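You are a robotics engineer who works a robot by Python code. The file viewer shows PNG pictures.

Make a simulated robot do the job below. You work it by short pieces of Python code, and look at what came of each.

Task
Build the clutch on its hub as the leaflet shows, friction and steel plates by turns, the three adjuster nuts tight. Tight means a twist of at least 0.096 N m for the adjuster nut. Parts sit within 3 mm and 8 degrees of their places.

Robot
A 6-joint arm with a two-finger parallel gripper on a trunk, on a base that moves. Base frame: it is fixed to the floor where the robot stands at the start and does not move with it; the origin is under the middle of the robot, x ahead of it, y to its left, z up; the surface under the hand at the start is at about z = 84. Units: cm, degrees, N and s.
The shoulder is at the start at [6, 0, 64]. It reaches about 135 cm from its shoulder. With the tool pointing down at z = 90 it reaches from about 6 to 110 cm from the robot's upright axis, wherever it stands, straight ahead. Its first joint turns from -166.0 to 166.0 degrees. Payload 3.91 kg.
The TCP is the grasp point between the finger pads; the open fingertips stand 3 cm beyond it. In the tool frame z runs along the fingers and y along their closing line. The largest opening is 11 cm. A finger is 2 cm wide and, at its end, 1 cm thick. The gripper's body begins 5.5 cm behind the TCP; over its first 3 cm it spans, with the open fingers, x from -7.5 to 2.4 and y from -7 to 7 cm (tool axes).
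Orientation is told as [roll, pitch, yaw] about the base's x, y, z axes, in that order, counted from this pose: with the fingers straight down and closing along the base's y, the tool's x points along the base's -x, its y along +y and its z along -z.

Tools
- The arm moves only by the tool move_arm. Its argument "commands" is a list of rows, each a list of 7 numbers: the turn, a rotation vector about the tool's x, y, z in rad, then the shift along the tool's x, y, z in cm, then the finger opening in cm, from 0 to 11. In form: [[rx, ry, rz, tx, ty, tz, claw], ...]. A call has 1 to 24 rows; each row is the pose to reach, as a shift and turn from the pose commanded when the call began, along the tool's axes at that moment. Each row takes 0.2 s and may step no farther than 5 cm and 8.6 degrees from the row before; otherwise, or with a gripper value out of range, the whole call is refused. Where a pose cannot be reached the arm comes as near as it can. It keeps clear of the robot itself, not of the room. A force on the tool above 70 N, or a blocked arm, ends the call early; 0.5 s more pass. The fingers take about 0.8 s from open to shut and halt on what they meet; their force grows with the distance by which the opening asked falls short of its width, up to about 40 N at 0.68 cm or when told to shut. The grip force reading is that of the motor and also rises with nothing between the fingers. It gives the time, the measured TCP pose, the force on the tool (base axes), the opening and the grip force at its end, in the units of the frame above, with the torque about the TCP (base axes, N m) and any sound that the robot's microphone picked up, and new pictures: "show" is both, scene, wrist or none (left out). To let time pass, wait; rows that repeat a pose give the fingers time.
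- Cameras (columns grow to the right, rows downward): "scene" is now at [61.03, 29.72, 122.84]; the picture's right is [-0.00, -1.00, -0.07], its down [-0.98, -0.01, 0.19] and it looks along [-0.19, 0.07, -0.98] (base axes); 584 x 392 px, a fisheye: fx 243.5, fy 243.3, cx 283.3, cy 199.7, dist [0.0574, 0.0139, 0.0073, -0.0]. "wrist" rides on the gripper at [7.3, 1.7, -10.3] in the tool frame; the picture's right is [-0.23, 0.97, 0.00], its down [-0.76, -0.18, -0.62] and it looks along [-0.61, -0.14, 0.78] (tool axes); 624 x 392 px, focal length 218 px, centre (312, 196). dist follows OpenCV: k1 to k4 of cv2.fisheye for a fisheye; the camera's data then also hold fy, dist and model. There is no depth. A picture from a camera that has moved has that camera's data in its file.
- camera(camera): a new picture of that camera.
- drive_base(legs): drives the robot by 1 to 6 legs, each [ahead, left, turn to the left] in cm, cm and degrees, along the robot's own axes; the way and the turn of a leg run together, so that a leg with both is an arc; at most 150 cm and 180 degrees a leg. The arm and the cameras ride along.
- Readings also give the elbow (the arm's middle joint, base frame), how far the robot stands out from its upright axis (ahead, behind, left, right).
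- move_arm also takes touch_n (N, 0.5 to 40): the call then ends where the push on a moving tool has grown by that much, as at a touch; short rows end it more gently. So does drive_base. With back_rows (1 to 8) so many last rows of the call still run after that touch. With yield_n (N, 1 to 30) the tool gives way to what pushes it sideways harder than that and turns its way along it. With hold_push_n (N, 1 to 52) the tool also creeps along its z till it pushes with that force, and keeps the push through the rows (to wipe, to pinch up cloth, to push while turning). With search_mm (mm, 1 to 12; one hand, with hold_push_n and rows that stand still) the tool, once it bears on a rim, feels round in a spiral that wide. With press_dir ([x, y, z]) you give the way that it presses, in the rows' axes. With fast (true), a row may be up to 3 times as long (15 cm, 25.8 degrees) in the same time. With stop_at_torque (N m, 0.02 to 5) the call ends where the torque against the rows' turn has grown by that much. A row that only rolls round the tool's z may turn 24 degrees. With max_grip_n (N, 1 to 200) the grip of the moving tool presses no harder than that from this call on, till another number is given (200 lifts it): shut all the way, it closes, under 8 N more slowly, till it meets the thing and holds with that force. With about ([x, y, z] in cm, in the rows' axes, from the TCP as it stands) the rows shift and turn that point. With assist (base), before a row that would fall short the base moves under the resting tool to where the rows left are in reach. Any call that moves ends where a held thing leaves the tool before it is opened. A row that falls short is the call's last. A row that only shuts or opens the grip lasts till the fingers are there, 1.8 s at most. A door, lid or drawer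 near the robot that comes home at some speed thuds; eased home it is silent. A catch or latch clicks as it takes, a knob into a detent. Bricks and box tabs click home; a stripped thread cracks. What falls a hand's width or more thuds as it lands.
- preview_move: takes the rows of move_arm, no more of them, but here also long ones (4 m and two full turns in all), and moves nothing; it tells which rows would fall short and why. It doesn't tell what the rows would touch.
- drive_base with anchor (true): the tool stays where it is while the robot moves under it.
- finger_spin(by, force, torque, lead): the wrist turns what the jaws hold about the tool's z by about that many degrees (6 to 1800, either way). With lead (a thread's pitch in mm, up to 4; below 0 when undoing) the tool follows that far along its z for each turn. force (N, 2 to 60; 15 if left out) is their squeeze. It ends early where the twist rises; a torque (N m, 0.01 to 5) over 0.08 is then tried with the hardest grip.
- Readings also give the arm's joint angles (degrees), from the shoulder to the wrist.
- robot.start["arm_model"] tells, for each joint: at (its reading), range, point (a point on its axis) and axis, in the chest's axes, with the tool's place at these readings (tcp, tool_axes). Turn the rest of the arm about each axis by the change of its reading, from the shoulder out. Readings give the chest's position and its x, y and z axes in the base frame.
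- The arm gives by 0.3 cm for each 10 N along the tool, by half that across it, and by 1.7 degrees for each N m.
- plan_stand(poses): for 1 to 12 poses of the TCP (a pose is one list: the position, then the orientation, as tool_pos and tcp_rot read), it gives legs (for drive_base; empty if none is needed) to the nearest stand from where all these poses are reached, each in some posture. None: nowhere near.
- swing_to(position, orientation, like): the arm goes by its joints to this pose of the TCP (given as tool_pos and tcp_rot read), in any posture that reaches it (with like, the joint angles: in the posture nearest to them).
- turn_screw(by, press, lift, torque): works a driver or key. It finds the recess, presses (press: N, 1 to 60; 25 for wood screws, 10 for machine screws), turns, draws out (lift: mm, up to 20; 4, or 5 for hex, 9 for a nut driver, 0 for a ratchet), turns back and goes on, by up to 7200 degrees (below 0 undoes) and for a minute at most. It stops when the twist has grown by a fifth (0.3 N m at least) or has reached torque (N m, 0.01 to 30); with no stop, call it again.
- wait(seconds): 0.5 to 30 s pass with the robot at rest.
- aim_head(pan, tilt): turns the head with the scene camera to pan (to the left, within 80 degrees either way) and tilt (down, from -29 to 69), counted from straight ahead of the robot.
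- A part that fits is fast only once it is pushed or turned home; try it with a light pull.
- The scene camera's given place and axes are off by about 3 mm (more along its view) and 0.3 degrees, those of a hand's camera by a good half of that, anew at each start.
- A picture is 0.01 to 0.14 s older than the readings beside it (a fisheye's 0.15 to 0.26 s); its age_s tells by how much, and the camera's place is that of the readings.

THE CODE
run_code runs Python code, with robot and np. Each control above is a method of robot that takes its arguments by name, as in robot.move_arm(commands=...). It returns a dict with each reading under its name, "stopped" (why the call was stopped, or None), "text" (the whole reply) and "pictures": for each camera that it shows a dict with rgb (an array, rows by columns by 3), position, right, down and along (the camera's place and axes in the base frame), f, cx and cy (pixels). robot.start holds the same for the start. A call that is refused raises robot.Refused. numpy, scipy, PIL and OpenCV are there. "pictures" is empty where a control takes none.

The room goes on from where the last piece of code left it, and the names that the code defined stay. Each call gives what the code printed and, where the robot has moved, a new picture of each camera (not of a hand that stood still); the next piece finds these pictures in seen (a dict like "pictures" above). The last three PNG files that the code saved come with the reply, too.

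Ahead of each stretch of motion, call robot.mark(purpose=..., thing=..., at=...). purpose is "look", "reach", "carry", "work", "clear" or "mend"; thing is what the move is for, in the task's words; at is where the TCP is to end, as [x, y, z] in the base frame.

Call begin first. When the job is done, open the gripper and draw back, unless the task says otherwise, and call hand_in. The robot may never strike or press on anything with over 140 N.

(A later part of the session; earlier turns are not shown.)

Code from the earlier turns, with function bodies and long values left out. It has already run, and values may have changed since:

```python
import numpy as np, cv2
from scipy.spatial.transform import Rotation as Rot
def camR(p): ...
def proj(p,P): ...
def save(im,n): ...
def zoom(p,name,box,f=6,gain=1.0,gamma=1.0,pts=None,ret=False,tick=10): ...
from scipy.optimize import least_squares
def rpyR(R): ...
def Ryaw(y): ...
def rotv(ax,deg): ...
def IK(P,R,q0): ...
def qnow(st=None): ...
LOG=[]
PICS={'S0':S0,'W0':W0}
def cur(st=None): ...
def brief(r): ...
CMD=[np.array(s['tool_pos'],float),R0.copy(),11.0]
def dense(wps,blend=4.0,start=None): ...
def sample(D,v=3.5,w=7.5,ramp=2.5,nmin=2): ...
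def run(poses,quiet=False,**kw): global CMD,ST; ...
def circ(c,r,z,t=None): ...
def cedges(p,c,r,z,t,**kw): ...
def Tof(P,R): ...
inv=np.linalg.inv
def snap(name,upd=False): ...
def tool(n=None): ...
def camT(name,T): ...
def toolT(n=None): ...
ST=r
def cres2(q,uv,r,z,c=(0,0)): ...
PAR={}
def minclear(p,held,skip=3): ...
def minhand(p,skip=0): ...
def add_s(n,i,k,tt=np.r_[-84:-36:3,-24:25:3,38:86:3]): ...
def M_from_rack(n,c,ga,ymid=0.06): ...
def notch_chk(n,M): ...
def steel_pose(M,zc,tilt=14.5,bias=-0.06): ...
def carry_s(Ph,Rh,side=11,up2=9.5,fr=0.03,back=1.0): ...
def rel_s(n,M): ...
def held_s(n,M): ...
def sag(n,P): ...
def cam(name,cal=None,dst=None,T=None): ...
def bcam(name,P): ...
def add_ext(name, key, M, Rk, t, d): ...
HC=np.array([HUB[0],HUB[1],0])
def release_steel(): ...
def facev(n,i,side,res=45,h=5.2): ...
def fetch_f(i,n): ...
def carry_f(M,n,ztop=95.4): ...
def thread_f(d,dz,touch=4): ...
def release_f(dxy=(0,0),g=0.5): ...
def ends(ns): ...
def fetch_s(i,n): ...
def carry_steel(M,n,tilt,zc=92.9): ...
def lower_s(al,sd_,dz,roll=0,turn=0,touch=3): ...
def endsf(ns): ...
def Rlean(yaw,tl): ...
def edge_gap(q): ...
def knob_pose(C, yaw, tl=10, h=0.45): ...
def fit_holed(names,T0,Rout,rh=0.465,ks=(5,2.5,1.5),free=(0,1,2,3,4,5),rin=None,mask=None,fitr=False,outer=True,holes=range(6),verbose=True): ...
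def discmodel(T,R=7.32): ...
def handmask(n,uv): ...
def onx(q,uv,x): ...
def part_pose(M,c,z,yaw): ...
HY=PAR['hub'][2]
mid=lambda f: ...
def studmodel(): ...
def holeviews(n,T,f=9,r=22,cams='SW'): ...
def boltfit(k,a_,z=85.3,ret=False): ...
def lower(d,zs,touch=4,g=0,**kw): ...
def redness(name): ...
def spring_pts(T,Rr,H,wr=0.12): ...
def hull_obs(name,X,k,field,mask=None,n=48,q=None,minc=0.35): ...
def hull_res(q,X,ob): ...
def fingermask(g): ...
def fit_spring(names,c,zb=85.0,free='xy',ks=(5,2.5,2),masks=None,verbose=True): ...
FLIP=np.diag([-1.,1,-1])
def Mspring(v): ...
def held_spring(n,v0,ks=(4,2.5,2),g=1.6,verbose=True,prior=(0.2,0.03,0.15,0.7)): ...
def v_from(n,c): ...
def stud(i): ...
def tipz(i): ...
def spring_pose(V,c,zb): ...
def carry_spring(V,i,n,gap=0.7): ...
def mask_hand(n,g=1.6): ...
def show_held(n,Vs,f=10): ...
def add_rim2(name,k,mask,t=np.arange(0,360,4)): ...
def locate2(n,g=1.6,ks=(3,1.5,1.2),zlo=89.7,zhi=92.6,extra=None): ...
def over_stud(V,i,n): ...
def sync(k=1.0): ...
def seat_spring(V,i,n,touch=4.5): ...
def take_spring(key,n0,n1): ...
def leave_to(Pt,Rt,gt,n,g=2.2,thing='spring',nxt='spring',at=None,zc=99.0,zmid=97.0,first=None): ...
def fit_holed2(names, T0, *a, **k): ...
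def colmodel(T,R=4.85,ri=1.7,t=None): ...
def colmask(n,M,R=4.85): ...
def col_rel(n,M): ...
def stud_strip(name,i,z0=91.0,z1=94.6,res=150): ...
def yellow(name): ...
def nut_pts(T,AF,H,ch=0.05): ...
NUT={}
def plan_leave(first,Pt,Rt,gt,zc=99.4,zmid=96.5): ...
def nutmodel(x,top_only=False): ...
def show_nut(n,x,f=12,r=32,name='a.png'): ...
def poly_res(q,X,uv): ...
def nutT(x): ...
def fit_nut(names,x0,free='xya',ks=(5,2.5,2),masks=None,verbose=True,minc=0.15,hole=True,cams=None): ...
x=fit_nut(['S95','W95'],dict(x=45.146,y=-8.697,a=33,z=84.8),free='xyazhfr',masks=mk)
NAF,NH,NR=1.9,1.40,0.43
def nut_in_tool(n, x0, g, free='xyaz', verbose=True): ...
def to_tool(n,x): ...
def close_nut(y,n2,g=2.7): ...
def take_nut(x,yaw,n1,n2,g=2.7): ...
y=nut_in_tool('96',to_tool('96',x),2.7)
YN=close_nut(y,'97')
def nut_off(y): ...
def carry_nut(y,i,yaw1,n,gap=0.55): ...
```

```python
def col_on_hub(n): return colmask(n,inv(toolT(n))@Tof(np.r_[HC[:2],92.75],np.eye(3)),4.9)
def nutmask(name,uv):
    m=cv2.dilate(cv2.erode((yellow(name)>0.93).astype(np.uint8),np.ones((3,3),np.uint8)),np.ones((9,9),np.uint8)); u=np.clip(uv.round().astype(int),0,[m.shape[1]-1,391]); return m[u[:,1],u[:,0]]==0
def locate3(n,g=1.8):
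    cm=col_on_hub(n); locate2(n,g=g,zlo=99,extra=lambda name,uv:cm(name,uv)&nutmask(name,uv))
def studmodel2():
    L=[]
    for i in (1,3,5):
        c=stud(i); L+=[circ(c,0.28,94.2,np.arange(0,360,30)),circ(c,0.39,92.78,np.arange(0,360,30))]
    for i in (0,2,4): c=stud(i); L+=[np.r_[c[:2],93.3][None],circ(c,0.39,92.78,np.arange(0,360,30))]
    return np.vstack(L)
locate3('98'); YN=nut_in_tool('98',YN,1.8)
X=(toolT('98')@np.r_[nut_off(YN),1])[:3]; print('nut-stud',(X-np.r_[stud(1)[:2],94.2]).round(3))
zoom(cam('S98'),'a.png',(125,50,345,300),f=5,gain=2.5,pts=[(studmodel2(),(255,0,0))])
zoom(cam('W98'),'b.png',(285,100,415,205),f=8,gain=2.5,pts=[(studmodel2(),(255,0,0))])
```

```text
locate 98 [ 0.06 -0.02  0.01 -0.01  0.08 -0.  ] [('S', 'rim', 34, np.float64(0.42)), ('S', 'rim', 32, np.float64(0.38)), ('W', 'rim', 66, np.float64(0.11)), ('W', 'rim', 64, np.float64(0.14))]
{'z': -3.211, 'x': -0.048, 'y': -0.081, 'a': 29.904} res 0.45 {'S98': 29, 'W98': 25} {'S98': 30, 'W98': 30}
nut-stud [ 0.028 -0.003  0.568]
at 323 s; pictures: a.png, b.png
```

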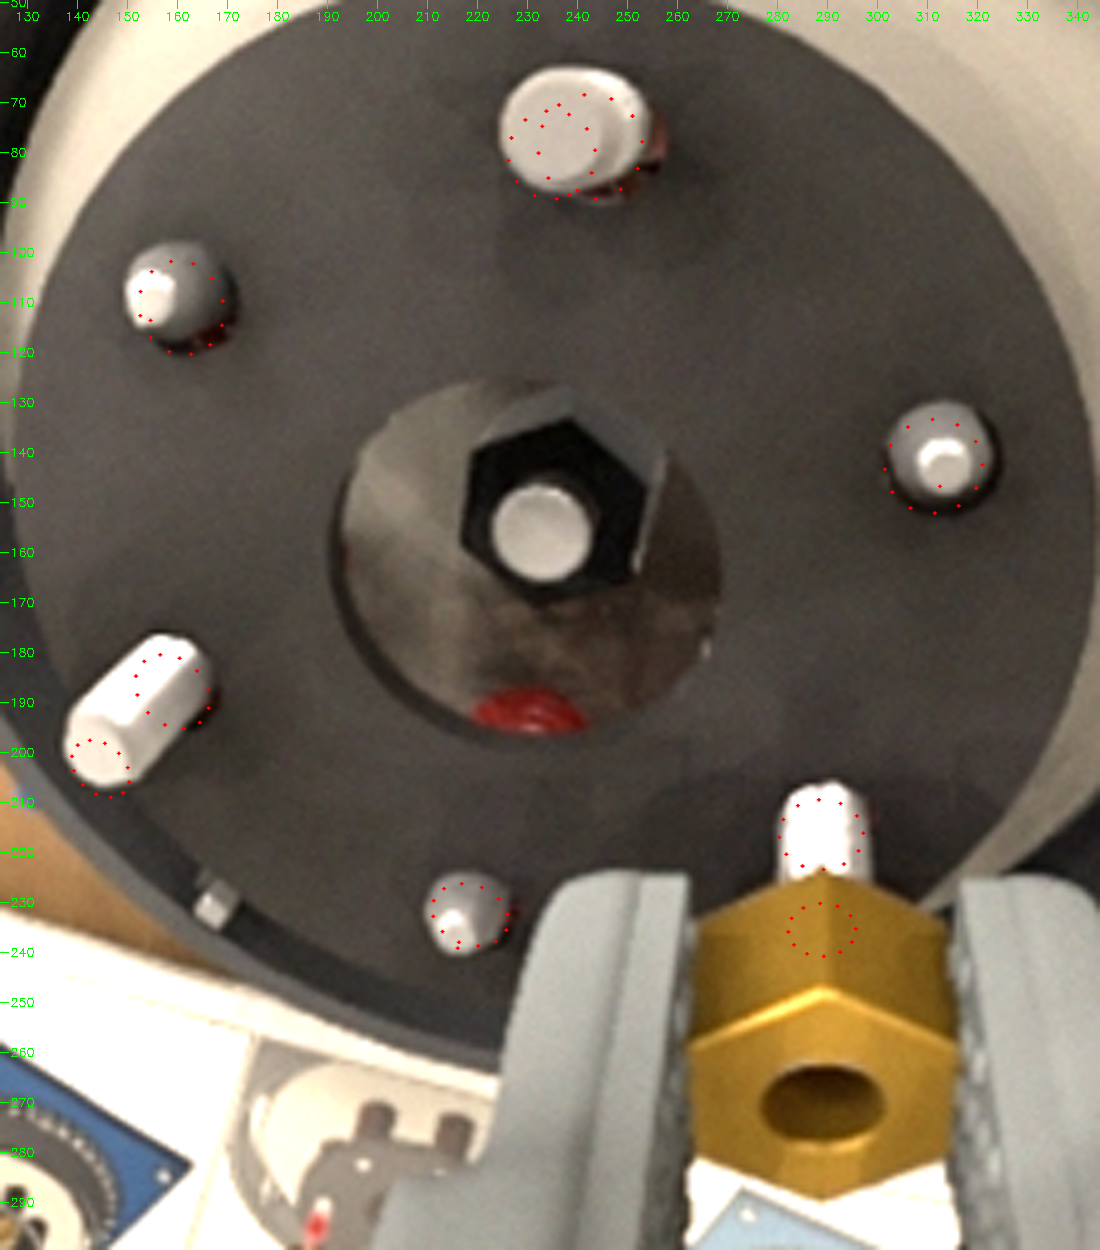

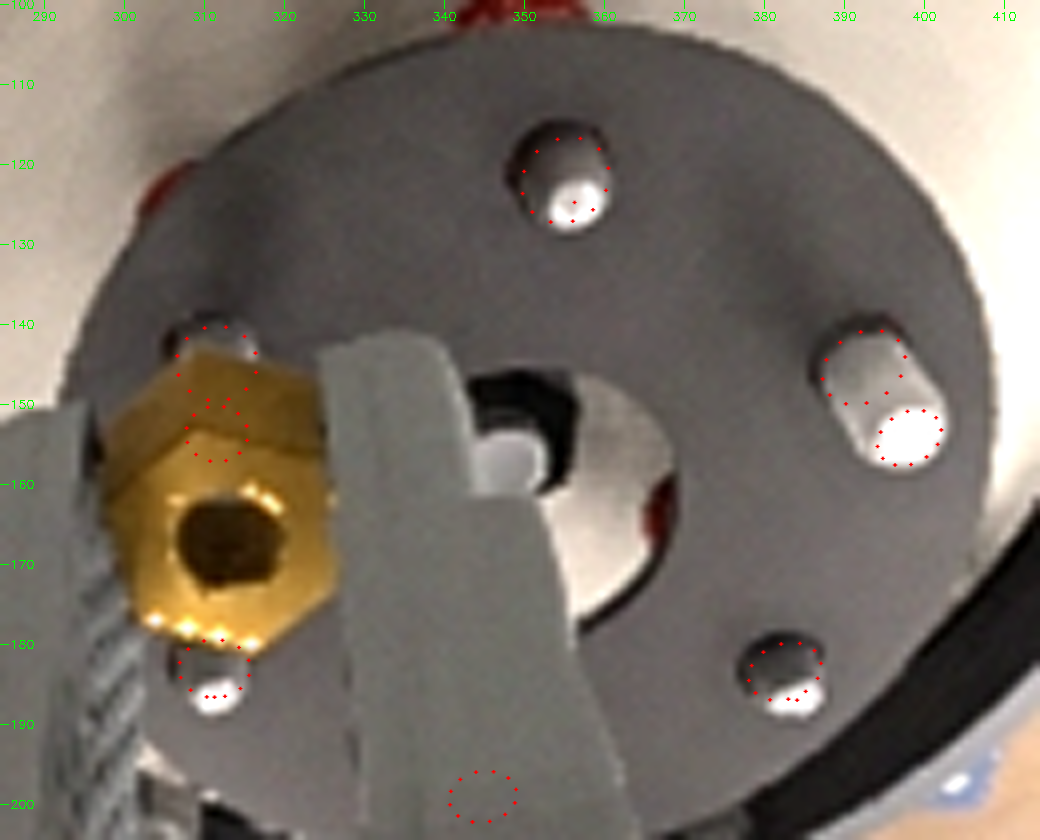

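```python
def moved(q,x):
    q=dict(q); R=Rot.from_rotvec(np.radians(x[3:])).as_matrix(); q['position']=np.array(q['position'])+x[:3]
    for k in ('right','down','along'): q[k]=R@np.array(q[k])
    return q
def stud_hull(i,zc=92.75):
    c=stud(i); t=np.arange(0,360,10)
    return np.vstack([circ(c,0.39,zc,t),circ(c,0.39,94.08,t),circ(c,0.29,94.2,t)] if i%2 else [circ(c,0.39,zc,t),circ(c,0.39,92.95,t),circ(c,0.19,93.3,t)])
NUTS_ON=set()
def refine_cam(name,g=1.8,skip=(),ks=(4,2.5,1.5),verbose=True):
    q0=cam(name); n=name[1:]; fm=fingermask(g); cm=col_on_hub(n); r=PAR['rim']; x=np.zeros(6)
    sd=np.r_[[0.1]*3,[0.12 if name[0]=='W' else 0.35]*3]
    im=PICS[name]['rgb'].astype(float).mean(2); field=np.log(im+12)
    free=lambda nm,uv: fm(nm,uv)&nutmask(nm,uv)
    for k in ks:
        q=moved(q0,x); t=np.arange(0,360,4); E=[]; H=[]
        for j in (3,4):
            u=proj(q,circ(r,r[j],r[2],t)); ok=free(name,u)&cm(name,u)
            if ok.sum()>3: E.append((r[j],cedges(q,r,r[j],r[2],t[ok],k=k,pol=-1 if j==3 else 0)))
        for i in range(6):
            if i in skip or i in NUTS_ON: continue
            o=hull_obs(name,stud_hull(i),min(k,3),field,free,n=24,q=q,minc=0.3)
            if o is None: continue
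            up=proj(q,np.r_[stud(i)[:2],94])-proj(q,np.r_[stud(i)[:2],93]); L=np.linalg.norm(up)
            ok=(o[1]@up/L>-0.3)
            if ok.sum()>2: H.append((i,o[0][ok]))
        def parts(x):
            q=moved(q0,x); return [cres2(q,uv,R_,r[2],r[:2]) for R_,uv in E],[poly_res(q,stud_hull(i),uv) for i,uv in H]
        def f(x):
            a,b=parts(x); rr=np.concatenate(a+b); return np.r_[np.sign(rr)*np.sqrt(np.log1p((rr/(0.3*k))**2))*0.3*k/0.6,x/sd]
        x=least_squares(f,x,diff_step=None).x
    a,b=parts(x)
    if verbose: print(name,x.round(2),'rim',[(len(v),np.median(abs(v)).round(2).item()) for v in a],'studs',[(i,len(v),np.median(v).round(2).item()) for (i,_),v in zip(H,b)])
    return moved(q0,x)
def hub_view(n,g=1.8,skip=()):
    cs={c+n:refine_cam(c+n,g,skip) for c in 'SW'}
    Tw=Tof(cs['W'+n]['position'],camR(cs['W'+n]).T)@inv(Tof(cam('W'+n)['position'],camR(cam('W'+n)).T))@toolT(n)
    return cs,Tw
def nut_on_stud(n,i,x0,g=1.8,free='xyaz',show=True):
    cs,Tw=hub_view(n,g,skip=(i,)); fm=fingermask(g)
    x=fit_nut(list(cs),x0,free=free,masks={k:fm for k in cs},cams=cs,ks=(4,2.5,2),hole=x0['z']>93.0)
    tip=(Tw@[0,0,2.5,1])[:3]
    print('nut-stud',(np.array([x['x'],x['y']])-stud(i)[:2]).round(3),'bottom z %.3f'%x['z'],'| tool axis-stud',(tip[:2]-stud(i)[:2]).round(3),'tips above nut bottom %.2f'%(tip[2]-0.5-x['z']),'tool tilt',np.degrees(Tw[:2,2]).round(2),'flats off %.1f'%((rpyR(Tw[:3,:3])[2]+90-x['a']+30)%60-30))
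    if show:
        ims=[]
        for k,q in cs.items():
            u=proj(q,np.array([x['x'],x['y'],x['z']+0.4])).round().astype(int); r=50 if k[0]=='S' else 30
            ims.append(zoom(q,'',(u[0]-r,u[1]-r,u[0]+r,u[1]+r),f=300//r,gain=2.5,ret=True,pts=[(nutmodel(x),(0,0,255)),(studmodel2(),(255,0,0))]))
        save(np.hstack(ims),'a.png')
    return x,Tw
def from_tool(n,y):
    T=toolT(n)@Tof(np.zeros(3),FLIP)@nutT({**y,'u':0,'v':0}); return dict(x=T[0,3],y=T[1,3],z=T[2,3],a=np.degrees(np.arctan2(T[1,0],T[0,0])))
XN,Tw=nut_on_stud('98',1,from_tool('98',YN))
```

```text
S98 [ 0.16  0.02 -0.05  0.04  0.04  0.19] rim [(58, 0.1), (57, 0.11)] studs [(0, 16, -0.04), (2, 15, -0.59), (3, 16, 0.06), (4, 14, -0.37), (5, 19, 0.35)]
W98 [ 0.   -0.   -0.02 -0.03  0.01 -0.04] rim [(66, 0.13), (64, 0.13)] studs [(0, 11, -0.39), (2, 7, 0.29), (4, 5, 0.55), (5, 16, 0.1)]
{'z': 94.81, 'x': 41.25, 'y': 37.13, 'a': -122.162} res 0.54 {'S98': 29, 'W98': 25} {'S98': 30, 'W98': 30}
nut-stud [ 0.079 -0.017] bottom z 94.810 | tool axis-stud [ 0.018 -0.098] tips above nut bottom 0.15 tool tilt [-0.02 -0.2 ] flats off -2.0
at 323 s; pictures: a.png
```

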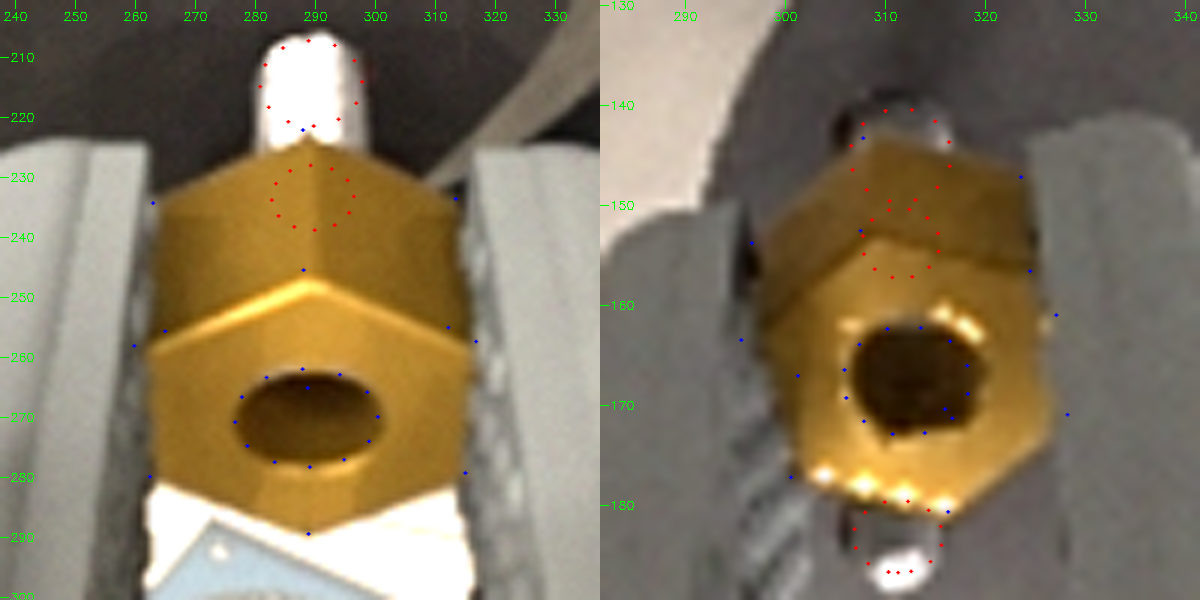

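```python
d=(CMD[1]@np.array([-0.05,-0.06,0]))[:2]; print(d)
r=lower(d,(0.1,0.25,0.4,0.55,0.7,0.85,1.0,1.15,1.3),touch=3); snap('99')
XN,Tw=nut_on_stud('99',1,from_tool('99',YN))
```

```text
[-0.07124197  0.03200909]
t 325.5 pos [41.21, 37.26, 97.31] rot [0.2, -0.3, -154.1] F [-2.6, -1.6, 1.0] T [-0.04, 0.05, 0.03] w 1.78 gf 39.5 q [-46.6, -7.9, 0.0, 108.4, -0.1, 79.7, -159.2] STOP stopped in row 8: the force on the tool changed by as much as was asked; the commanded pose now lies on the row's line, as far along as the tool got
  >> joints allow a turn about the tool's z of: [330.0, -10.0]
  >> stopped in row 8: the force on the tool changed by as much as was asked; the commanded pose now lies on the row's line, as far along as the tool got
S99 [ 0.15 -0.11 -0.02  0.08  0.04  0.14] rim [(57, 0.11), (55, 0.13)] studs [(0, 16, 0.03), (2, 14, -0.49), (3, 16, -0.05), (4, 14, -0.26), (5, 19, 0.25)]
W99 [ 0.01 -0.01 -0.01 -0.06  0.   -0.03] rim [(66, 0.13), (62, 0.12)] studs [(0, 11, -0.09), (2, 5, 0.43), (4, 5, 0.3), (5, 14, -0.05)]
{'z': 94.12, 'x': 41.27, 'y': 37.185, 'a': -125.401} res 0.31 {'S99': 29, 'W99': 25} {'S99': 30, 'W99': 30}
nut-stud [0.099 0.037] bottom z 94.120 | tool axis-stud [0.019 0.026] tips above nut bottom 0.17 tool tilt [-0.18 -0.32] flats off 1.3
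at 326 s; pictures: scene, wrist, a.png
```

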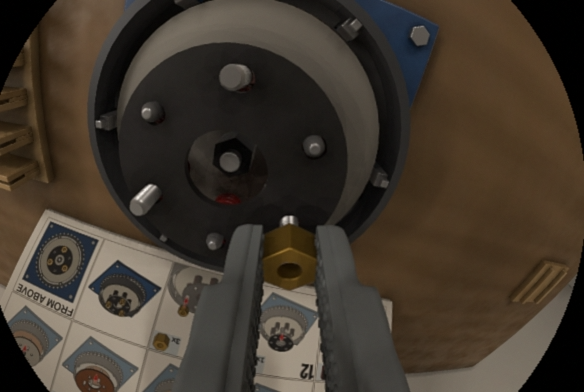

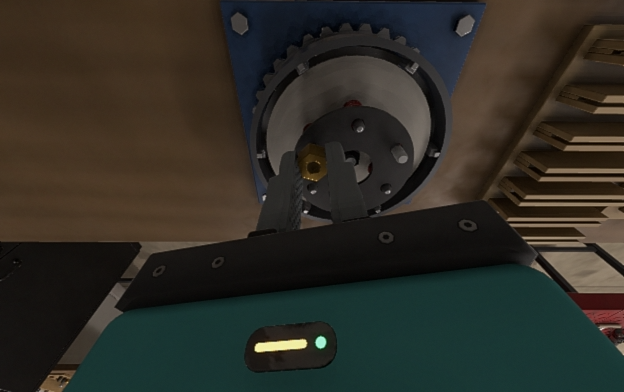

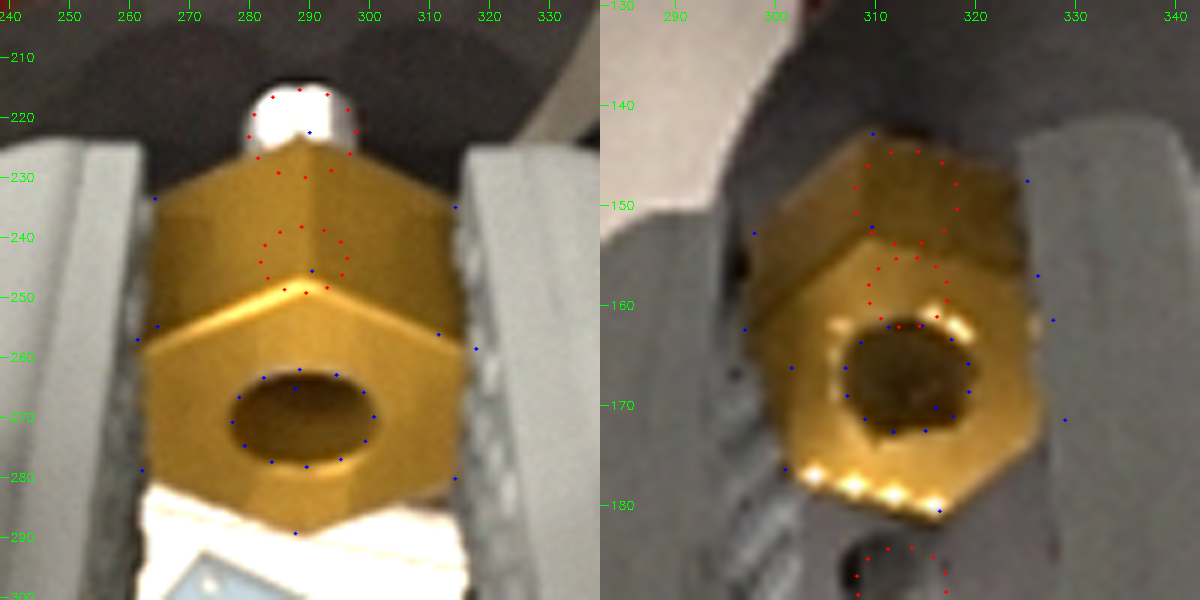

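```python
robot.mark(purpose='work',thing='adjuster nut',at=[41.1,37.2,97.1])
Pn=CMD[0]+[-0.11,-0.06,0]
r=run([(Pn,CMD[1],0)]*6,hold_push_n=4); snap('100')
XN,Tw=nut_on_stud('100',1,from_tool('100',YN))
```

```text
t 327.1 pos [41.09, 37.21, 96.73] rot [0.2, -0.2, -154.1] F [0.3, -0.3, -0.5] T [-0.04, 0.02, 0.0] w 1.78 gf 39.6 q [-46.7, -8.0, 0.0, 109.1, -0.1, 79.0, -159.2]  
  >> mean force: [0.06, 0.0, -0.25]
  >> joints allow a turn about the tool's z of: [330.0, -10.0]
S100 [ 0.14 -0.09  0.01  0.03 -0.    0.18] rim [(46, 0.11), (55, 0.09)] studs [(0, 16, 0.09), (2, 14, -0.76), (3, 17, 0.02), (4, 14, -0.32), (5, 19, 0.21)]
W100 [-0.01  0.02  0.01 -0.07 -0.02 -0.03] rim [(65, 0.12), (58, 0.1)] studs [(0, 10, -0.07), (2, 5, 0.22), (4, 5, 0.34), (5, 13, -0.08)]
{'z': 93.574, 'x': 41.159, 'y': 37.159, 'a': -121.584} res 0.37 {'S100': 29, 'W100': 25} {'S100': 30, 'W100': 30}
nut-stud [-0.011  0.011] bottom z 93.574 | tool axis-stud [-0.088  0.009] tips above nut bottom 0.16 tool tilt [-0.06 -0.27] flats off -2.5
at 327 s; pictures: scene, wrist, a.png
```

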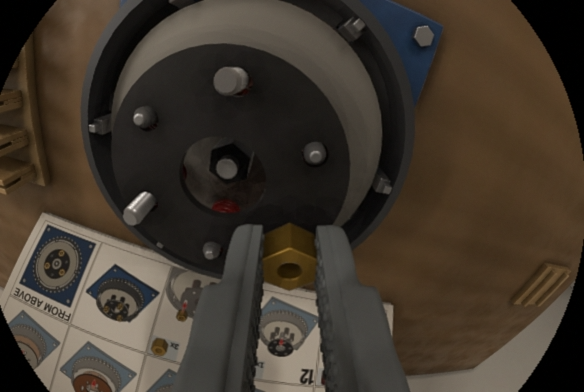

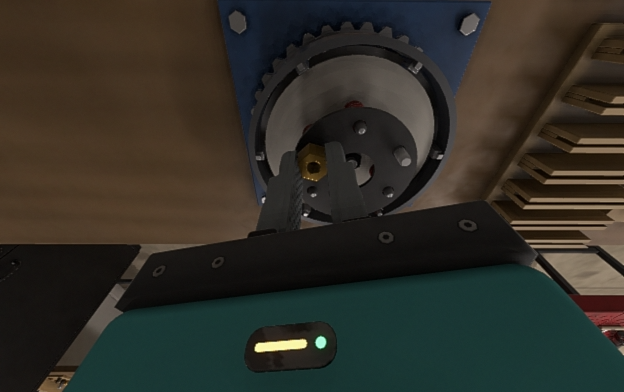

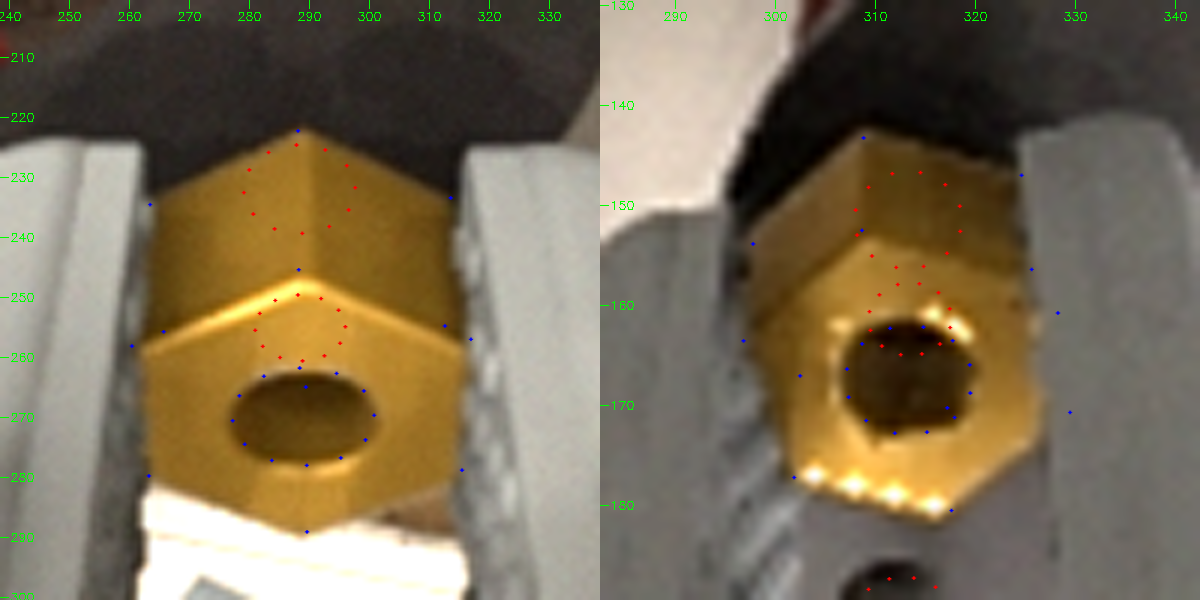

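```python
r=run([(CMD[0],CMD[1],0)]*6,hold_push_n=4); snap('101')
XN,Tw=nut_on_stud('101',1,from_tool('101',YN)); print(r['text'])
```

```text
t 328.5 pos [40.97, 37.03, 96.57] rot [0.1, -0.2, -154.1] F [-1.7, 1.1, 3.9] T [0.01, 0.05, -0.02] w 1.78 gf 40.1 q [-46.6, -8.0, 0.0, 109.2, 0.0, 78.9, -159.3]  
  >> mean force: [-1.34, -0.82, 2.75]
  >> joints allow a turn about the tool's z of: [330.0, -10.0]
S101 [ 0.19 -0.05 -0.01  0.03 -0.04  0.18] rim [(45, 0.07), (56, 0.09)] studs [(0, 16, 0.12), (2, 14, -0.6), (3, 17, -0.04), (4, 13, -0.25), (5, 19, 0.23)]
W101 [ 0.06  0.04  0.01 -0.05 -0.02 -0.02] rim [(64, 0.16), (59, 0.18)] studs [(0, 10, -0.02), (2, 5, 0.24), (4, 5, 0.28), (5, 15, 0.03)]
{'z': 93.384, 'x': 41.162, 'y': 37.125, 'a': -122.037} res 0.39 {'S101': 29, 'W101': 25} {'S101': 30, 'W101': 30}
nut-stud [-0.008 -0.023] bottom z 93.384 | tool axis-stud [-0.071 -0.025] tips above nut bottom 0.20 tool tilt [-0.14 -0.16] flats off -2.0
time_s: 328.5
tool_pos: [40.97, 37.03, 96.57]
tcp_rot: [0.1, -0.2, -154.1]
wrist_force: [-1.7, 1.1, 3.9]
mean force: [-1.34, -0.82, 2.75]
wrist_torque: [0.01, 0.05, -0.02]
grip_width: 1.78
finger_force: 40.1
joint angles: [-46.6, -8.0, 0.0, 109.2, 0.0, 78.9, -159.3]
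elbow: [3.06, -2.69, 123.51]
joints allow a turn about the tool's z of: [330.0, -10.0]
robot x, y, heading: [0.11, 0.38, -0.3]
stands out: [50.9, 30.5, 43.5, 30.5]
chest position: [6.19, 0.02, 63.92]
chest axes: [[1.0, 0.0001, -0.0016], [-0.0001, 1.0, -0.001], [0.0016, 0.001, 1.0]]
head pan, tilt: [1.0, 29.8]
at 329 s; pictures: scene, wrist, a.png
```

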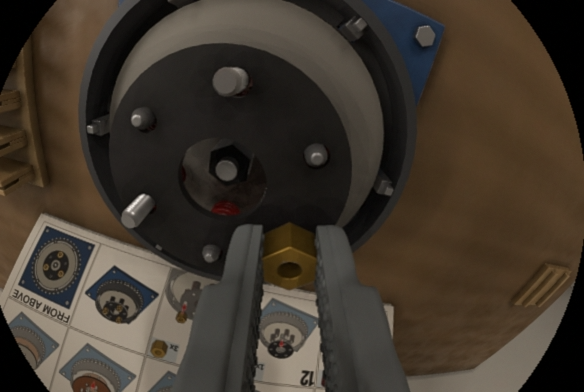

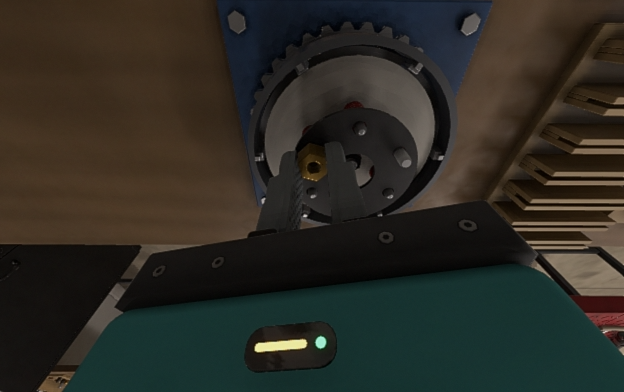

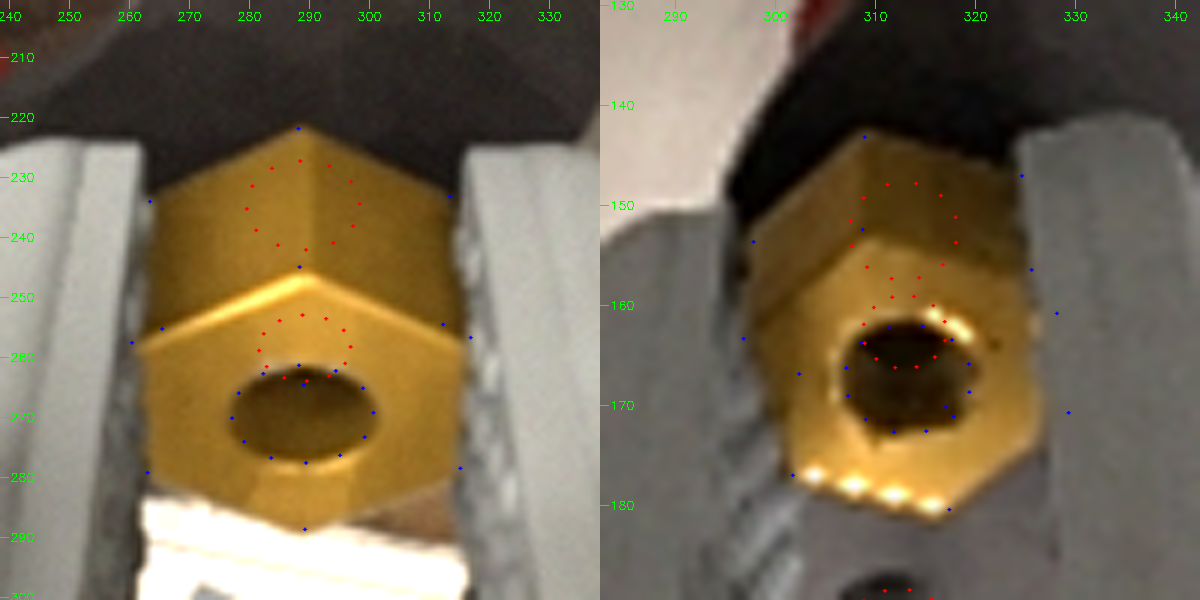

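```python
def after(r,g):
    global ST,CMD
    ST=r; LOG.append(r); P,R=cur(); CMD=[P,R,g]; brief(r)
rows=[[0,0,np.radians(a),0,0,0,0] for a in list(np.cumsum([8,16]+[20]*13+[12,4]))]
print(np.degrees(rows[-1][2]))
r=robot.move_arm(commands=rows,about=[0.06,0,0],hold_push_n=3,stop_at_torque=0.12); after(r,0); snap('102')
XN,Tw=nut_on_stud('102',1,from_tool('102',YN))
```

```text
300.0
t 333.3 pos [41.13, 37.04, 96.42] rot [0.1, 0.0, -94.0] F [-0.5, 0.1, 0.9] T [-0.07, -0.02, -0.01] w 1.78 gf 39.9 q [-46.6, -8.1, 0.0, 109.4, -0.1, 78.5, 140.5]  
  >> joints allow a turn about the tool's z of: [30.0, -310.0]
S102 [ 0.17  0.02 -0.05  0.17 -0.1   0.2 ] rim [(54, 0.11), (53, 0.08)] studs [(0, 15, -0.46), (2, 15, -0.14), (3, 18, 0.19), (4, 15, -0.39), (5, 17, -0.13)]
W102 [ 0.04  0.03 -0.01 -0.   -0.05  0.01] rim [(61, 0.11), (63, 0.08)] studs []
{'z': 93.255, 'x': 41.163, 'y': 37.137, 'a': -64.308} res 0.36 {'S102': 28, 'W102': 25} {'S102': 30, 'W102': 30}
nut-stud [-0.008 -0.011] bottom z 93.255 | tool axis-stud [ 0.001 -0.074] tips above nut bottom 0.21 tool tilt [ 0.06 -0.01] flats off 0.4
at 333 s; pictures: scene, wrist, a.png
```

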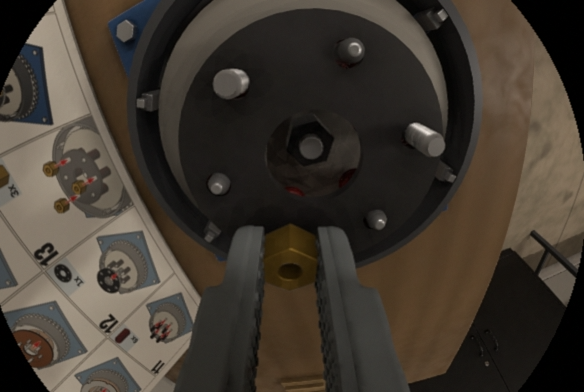

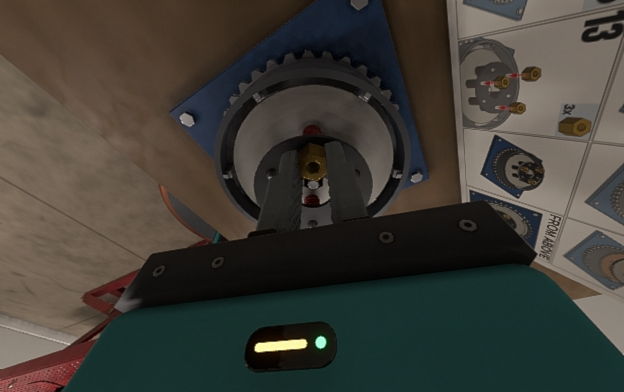

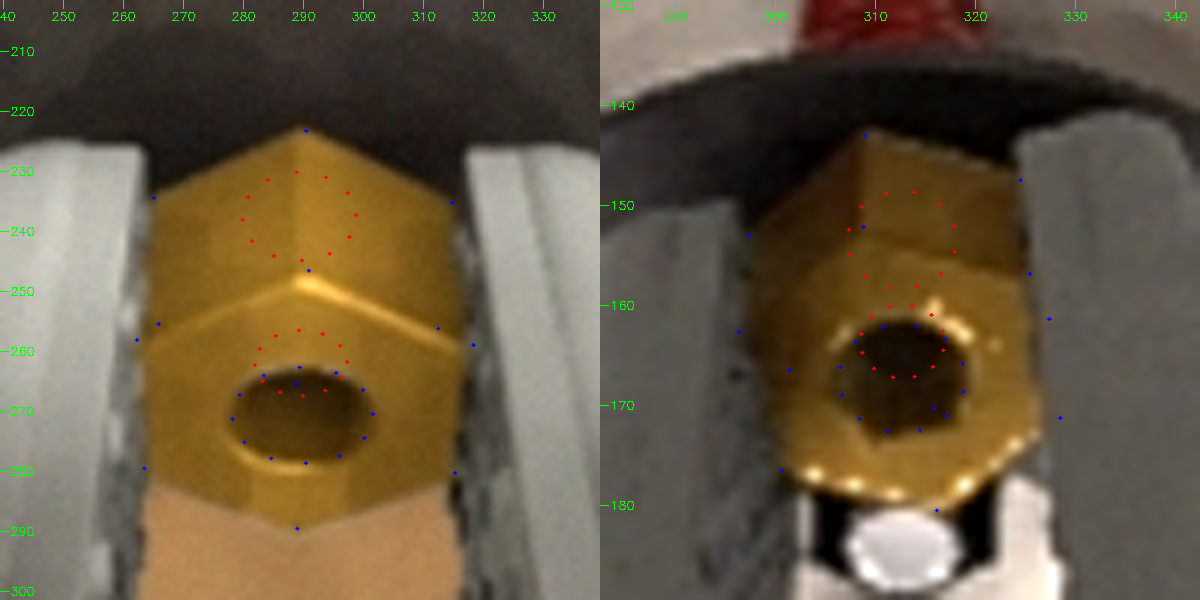

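```python
def wind_back(Tw,i,xn,deg=180,g=2.9,h=0.45):
    tip=(Tw@[0,0,2.5,1])[:3]; d=np.r_[stud(i)[:2]-tip[:2],xn['z']+h-(tip[2]-0.5)]
    P,R=CMD[0],CMD[1]; print('shift',d.round(3)); dt=R.T@d
    n=int(np.ceil((deg-12)/22)); an=np.r_[6,6+np.linspace(0,deg-12,n+1)[1:],deg]
    rows=[[0,0,0,0,0,0,g]]+[[0,0,-np.radians(a),*dt,g] for a in an]
    r=robot.move_arm(commands=rows); global ST; ST=r; LOG.append(r); CMD[:]=[P+d,R@rotv([0,0,1],-deg),g]; brief(r)
wind_back(Tw,1,XN,180); snap('103')
XN,Tw=nut_on_stud('103',1,XN,g=2.9)
```

```text
shift [-0.001  0.074  0.241]
t 336.3 pos [41.09, 37.11, 96.51] rot [0.1, 0.1, 86.0] F [0.1, -0.5, 0.6] T [-0.01, -0.03, 0.02] w 2.89 gf 0.1 q [-46.6, -8.1, 0.0, 109.3, 0.0, 78.7, -39.4]  
  >> joints allow a turn about the tool's z of: [210.0, -130.0]
S103 [ 0.   -0.07 -0.05 -0.06  0.05 -0.  ] rim [(55, 0.09), (50, 0.11)] studs [(2, 4, -0.25), (4, 6, 0.08), (5, 16, 0.1)]
W103 [ 0.04  0.03 -0.02 -0.04  0.1  -0.04] rim [(51, 0.1), (52, 0.06)] studs [(0, 15, -0.54), (2, 15, -0.31), (3, 16, 0.17), (4, 6, -0.45), (5, 16, -0.1)]
{'z': 93.294, 'x': 41.15, 'y': 37.162, 'a': -62.318} res 0.60 {'S103': 60, 'W103': 60} {'S103': 29, 'W103': 30}
nut-stud [-0.021  0.015] bottom z 93.294 | tool axis-stud [-0.03 -0.03] tips above nut bottom 0.25 tool tilt [-0.19 -0.1 ] flats off -1.7
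at 336 s; pictures: scene, wrist, a.png
```

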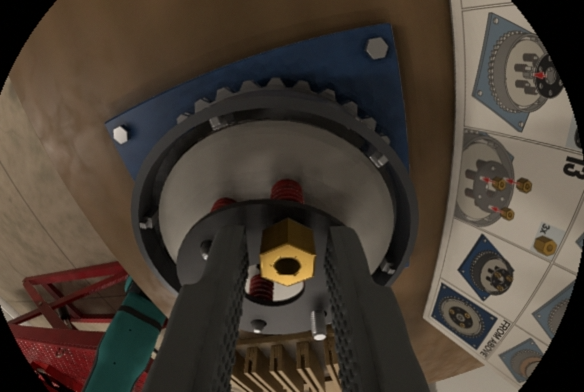

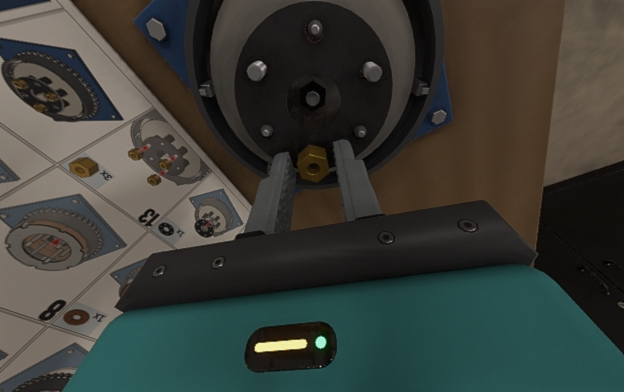

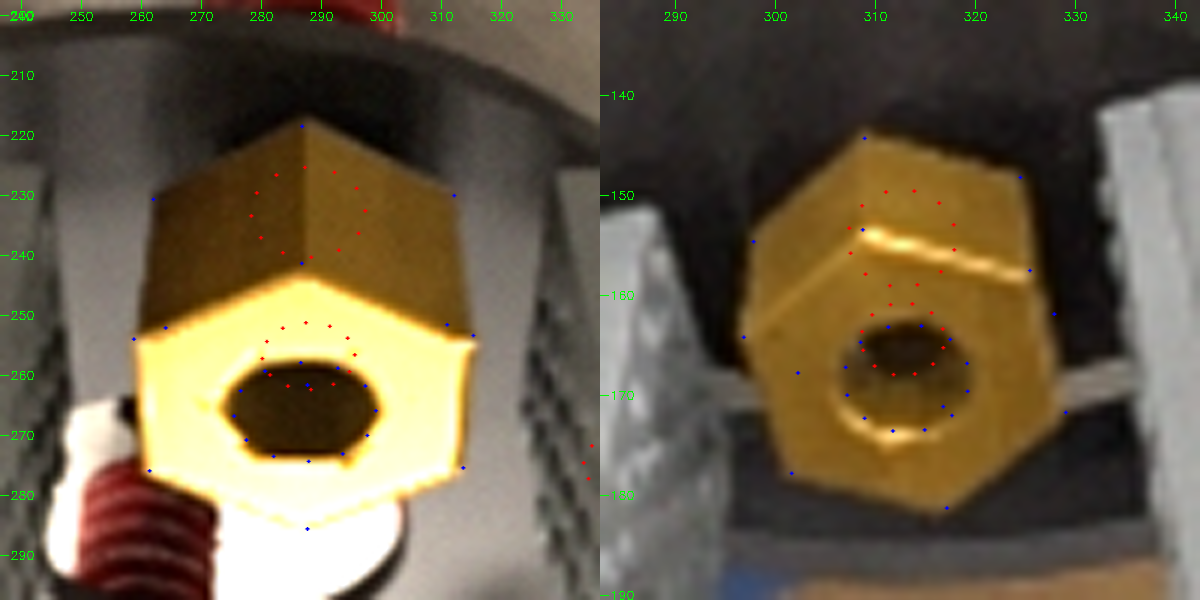

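```python
robot.mark(purpose='work',thing='adjuster nut',at=[41.1,37.1,96.0])
r=robot.finger_spin(by=1800,force=15,torque=0.06,lead=1.25); after(r,r['grip_width']); print(r['text']); snap('104')
```

```text
t 399.7 pos [41.26, 37.15, 96.3] rot [-0.1, -0.2, -103.5] F [-0.3, -0.4, -0.4] T [-0.03, -0.02, 0.01] w 2.96 gf 0.1 q [-46.6, -7.8, 0.0, 109.4, 0.0, 78.6, 150.0]  
  >> mean force: [-0.8, -0.76, -0.35]
  >> fingers rolled: 1090.0
  >> strokes: 7
time_s: 399.7
tool_pos: [41.26, 37.15, 96.3]
tcp_rot: [-0.1, -0.2, -103.5]
wrist_force: [-0.3, -0.4, -0.4]
mean force: [-0.8, -0.76, -0.35]
wrist_torque: [-0.03, -0.02, 0.01]
grip_width: 2.96
finger_force: 0.1
joint angles: [-46.6, -7.8, 0.0, 109.4, 0.0, 78.6, 150.0]
elbow: [3.34, -2.51, 123.36]
robot x, y, heading: [0.11, 0.38, -0.3]
stands out: [47.8, 30.5, 46.7, 30.5]
chest position: [6.22, 0.03, 63.92]
chest axes: [[1.0, 0.0, -0.0019], [0.0, 1.0, -0.001], [0.0019, 0.001, 1.0]]
head pan, tilt: [1.0, 29.8]
fingers rolled: 1090.0
strokes: 7
at 400 s; pictures: scene, wrist
```

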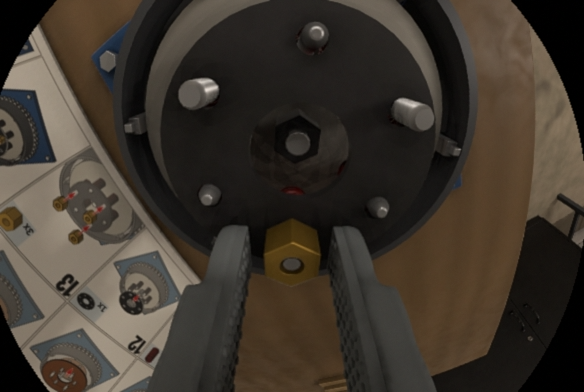

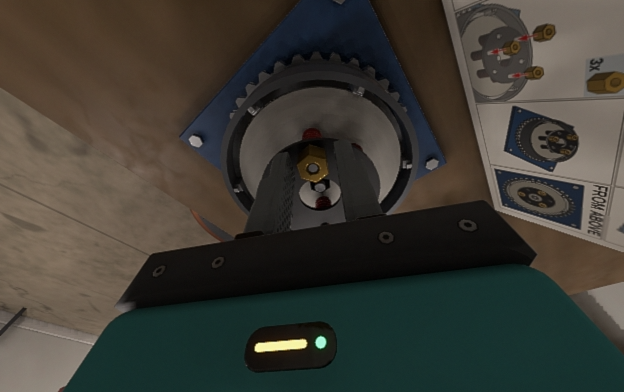

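```python
print(r['stopped'],[k for k in r if k not in ('text','pictures')])
x0=dict(XN); x0.update(z=92.9,a=rpyR(tool('104')[1])[2]+90)
XN,Tw=nut_on_stud('104',1,x0,g=2.96)
def collar_now(n,g):
    locate3(n,g); fm=fingermask(g)
    return fit_holed2(['S'+n,'W'+n],Tof(np.r_[HC[:2],92.75],rotv([0,0,1],HY)),4.81,rh=0.45,rin=1.69,ks=(4,2,1.5),holes=[],free=(0,1,2,3,4),mask=lambda nm,uv:fm(nm,uv)&nutmask(nm,uv))
collar_now('104',2.96); collar_now('103',2.9)
```

```text
None ['stopped', 'time_s', 'tool_pos', 'tcp_rot', 'wrist_force', 'mean force', 'wrist_torque', 'grip_width', 'finger_force', 'joint angles', 'elbow', 'robot x, y, heading', 'stands out', 'chest position', 'chest axes', 'head pan, tilt', 'fingers rolled', 'strokes']
S104 [ 0.16 -0.   -0.11  0.07 -0.07  0.11] rim [(54, 0.12), (50, 0.13)] studs [(0, 15, -0.45), (2, 15, -0.14), (3, 17, 0.08), (4, 15, -0.44), (5, 17, -0.03)]
W104 [ 0.03  0.01 -0.07 -0.   -0.03  0.01] rim [(56, 0.11), (57, 0.09)] studs []
{'z': 92.926, 'x': 41.152, 'y': 37.063, 'a': -13.267} res 0.36 {'S104': 60, 'W104': 60} {}
nut-stud [-0.019 -0.084] bottom z 92.926 | tool axis-stud [0.075 0.068] tips above nut bottom 0.27 tool tilt [-0.2  -0.16] flats off -0.2
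locate 104 [ 0.02  0.04  0.01 -0.08  0.   -0.  ] [('S', 'rim', 27, np.float64(0.26)), ('S', 'rim', 26, np.float64(0.26)), ('W', 'rim', 55, np.float64(0.24)), ('W', 'rim', 57, np.float64(0.25))]
centre [40.034 33.778 92.846] yaw 12.40 tilt [ 0.24 -0.4 ] rad [4.81 0.45 1.69] res 0.19 106
locate 103 [ 0.07  0.    0.02 -0.01 -0.08 -0.  ] [('S', 'rim', 53, np.float64(0.21)), ('S', 'rim', 49, np.float64(0.23)), ('W', 'rim', 52, np.float64(0.32)), ('W', 'rim', 50, np.float64(0.39))]
centre [40.103 33.721 92.747] yaw 12.40 tilt [-0.32 -0.26] rad [4.81 0.45 1.69] res 0.13 123
at 400 s; pictures: a.png
```

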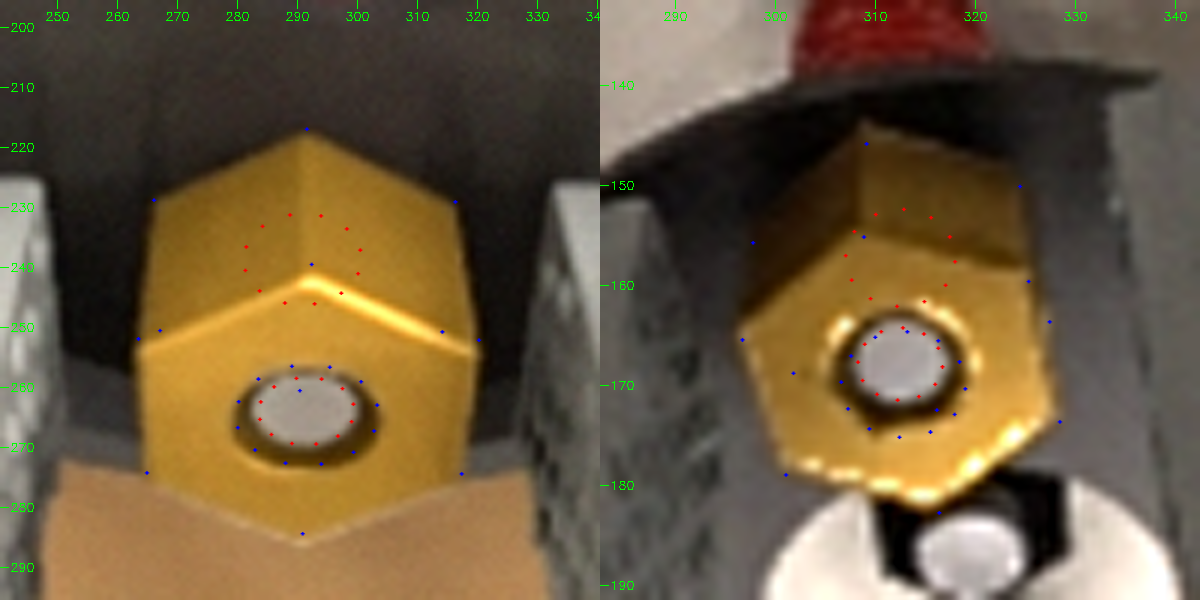

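```python
r=robot.finger_spin(by=720,force=15,torque=0.07,lead=1.25); after(r,r['grip_width']); print(r['text'][:600]); snap('105')
x0=dict(XN); x0.update(z=92.75,a=rpyR(tool('105')[1])[2]+90)
XN,Tw=nut_on_stud('105',1,x0,g=2.96); collar_now('105',2.96)
```

```text
t 419.9 pos [41.18, 37.08, 96.18] rot [0.5, 0.3, 102.7] F [0.6, 0.1, 0.7] T [0.05, -0.01, -0.02] w 2.96 gf 0.1 q [-46.5, -7.8, 0.0, 109.5, 0.1, 78.7, -56.3] STOP the twist at the wrist rose to the torque asked for
  >> mean force: [-0.21, 0.41, 0.24]
  >> fingers rolled: 28.0
  >> strokes: 2
  >> stopped: the twist at the wrist rose to the torque asked for
time_s: 419.9
tool_pos: [41.18, 37.08, 96.18]
tcp_rot: [0.5, 0.3, 102.7]
wrist_force: [0.6, 0.1, 0.7]
mean force: [-0.21, 0.41, 0.24]
wrist_torque: [0.05, -0.01, -0.02]
grip_width: 2.96
finger_force: 0.1
joint angles: [-46.5, -7.8, 0.0, 109.5, 0.1, 78.7, -56.3]
elbow: [3.34, -2.51, 123.36]
robot x, y, heading: [0.11, 0.38, -0.3]
stands out: [47.8, 30.5, 48.6, 30.5]
chest position: [6.21, 0.03, 63.92]
chest axes: [[1.0, 0.0, -0.0019], [0.0, 1.0, -0.001], [0.0019, 0.001, 1.0]]
head pan, tilt: [1.0, 29.8]
fingers rolled: 28.0
strokes: 2
stopped: the twist at the wrist rose to the torque asked for
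S105 [-0.02 -0.06 -0.03  0.02  0.11  0.32] rim [(50, 0.12), (46, 0.11)] studs [(0, 5, -0.37), (2, 6, -0.3), (3, 9, -0.09), (5, 12, 0.34)]
W105 [ 0.    0.04 -0.02 -0.06  0.06  0.  ] rim [(50, 0.1), (51, 0.13)] studs [(0, 15, -0.91), (2, 14, 0.04), (3, 17, 0.14), (4, 12, -0.6), (5, 16, -0.09)]
{'z': 92.922, 'x': 41.177, 'y': 37.146, 'a': 193.375} res 0.74 {'S105': 60, 'W105': 60} {}
nut-stud [ 0.007 -0.002] bottom z 92.922 | tool axis-stud [ 0.023 -0.032] tips above nut bottom 0.21 tool tilt [-0.44 -0.39] flats off -0.6
locate 105 [ 0.05  0.01  0.02 -0.01 -0.07 -0.  ] [('S', 'rim', 50, np.float64(0.21)), ('S', 'rim', 48, np.float64(0.15)), ('W', 'rim', 50, np.float64(0.3)), ('W', 'rim', 50, np.float64(0.3))]
centre [40.131 33.727 92.744] yaw 12.40 tilt [-0.32 -0.37] rad [4.81 0.45 1.69] res 0.13 131
at 420 s; pictures: scene, wrist, a.png
```

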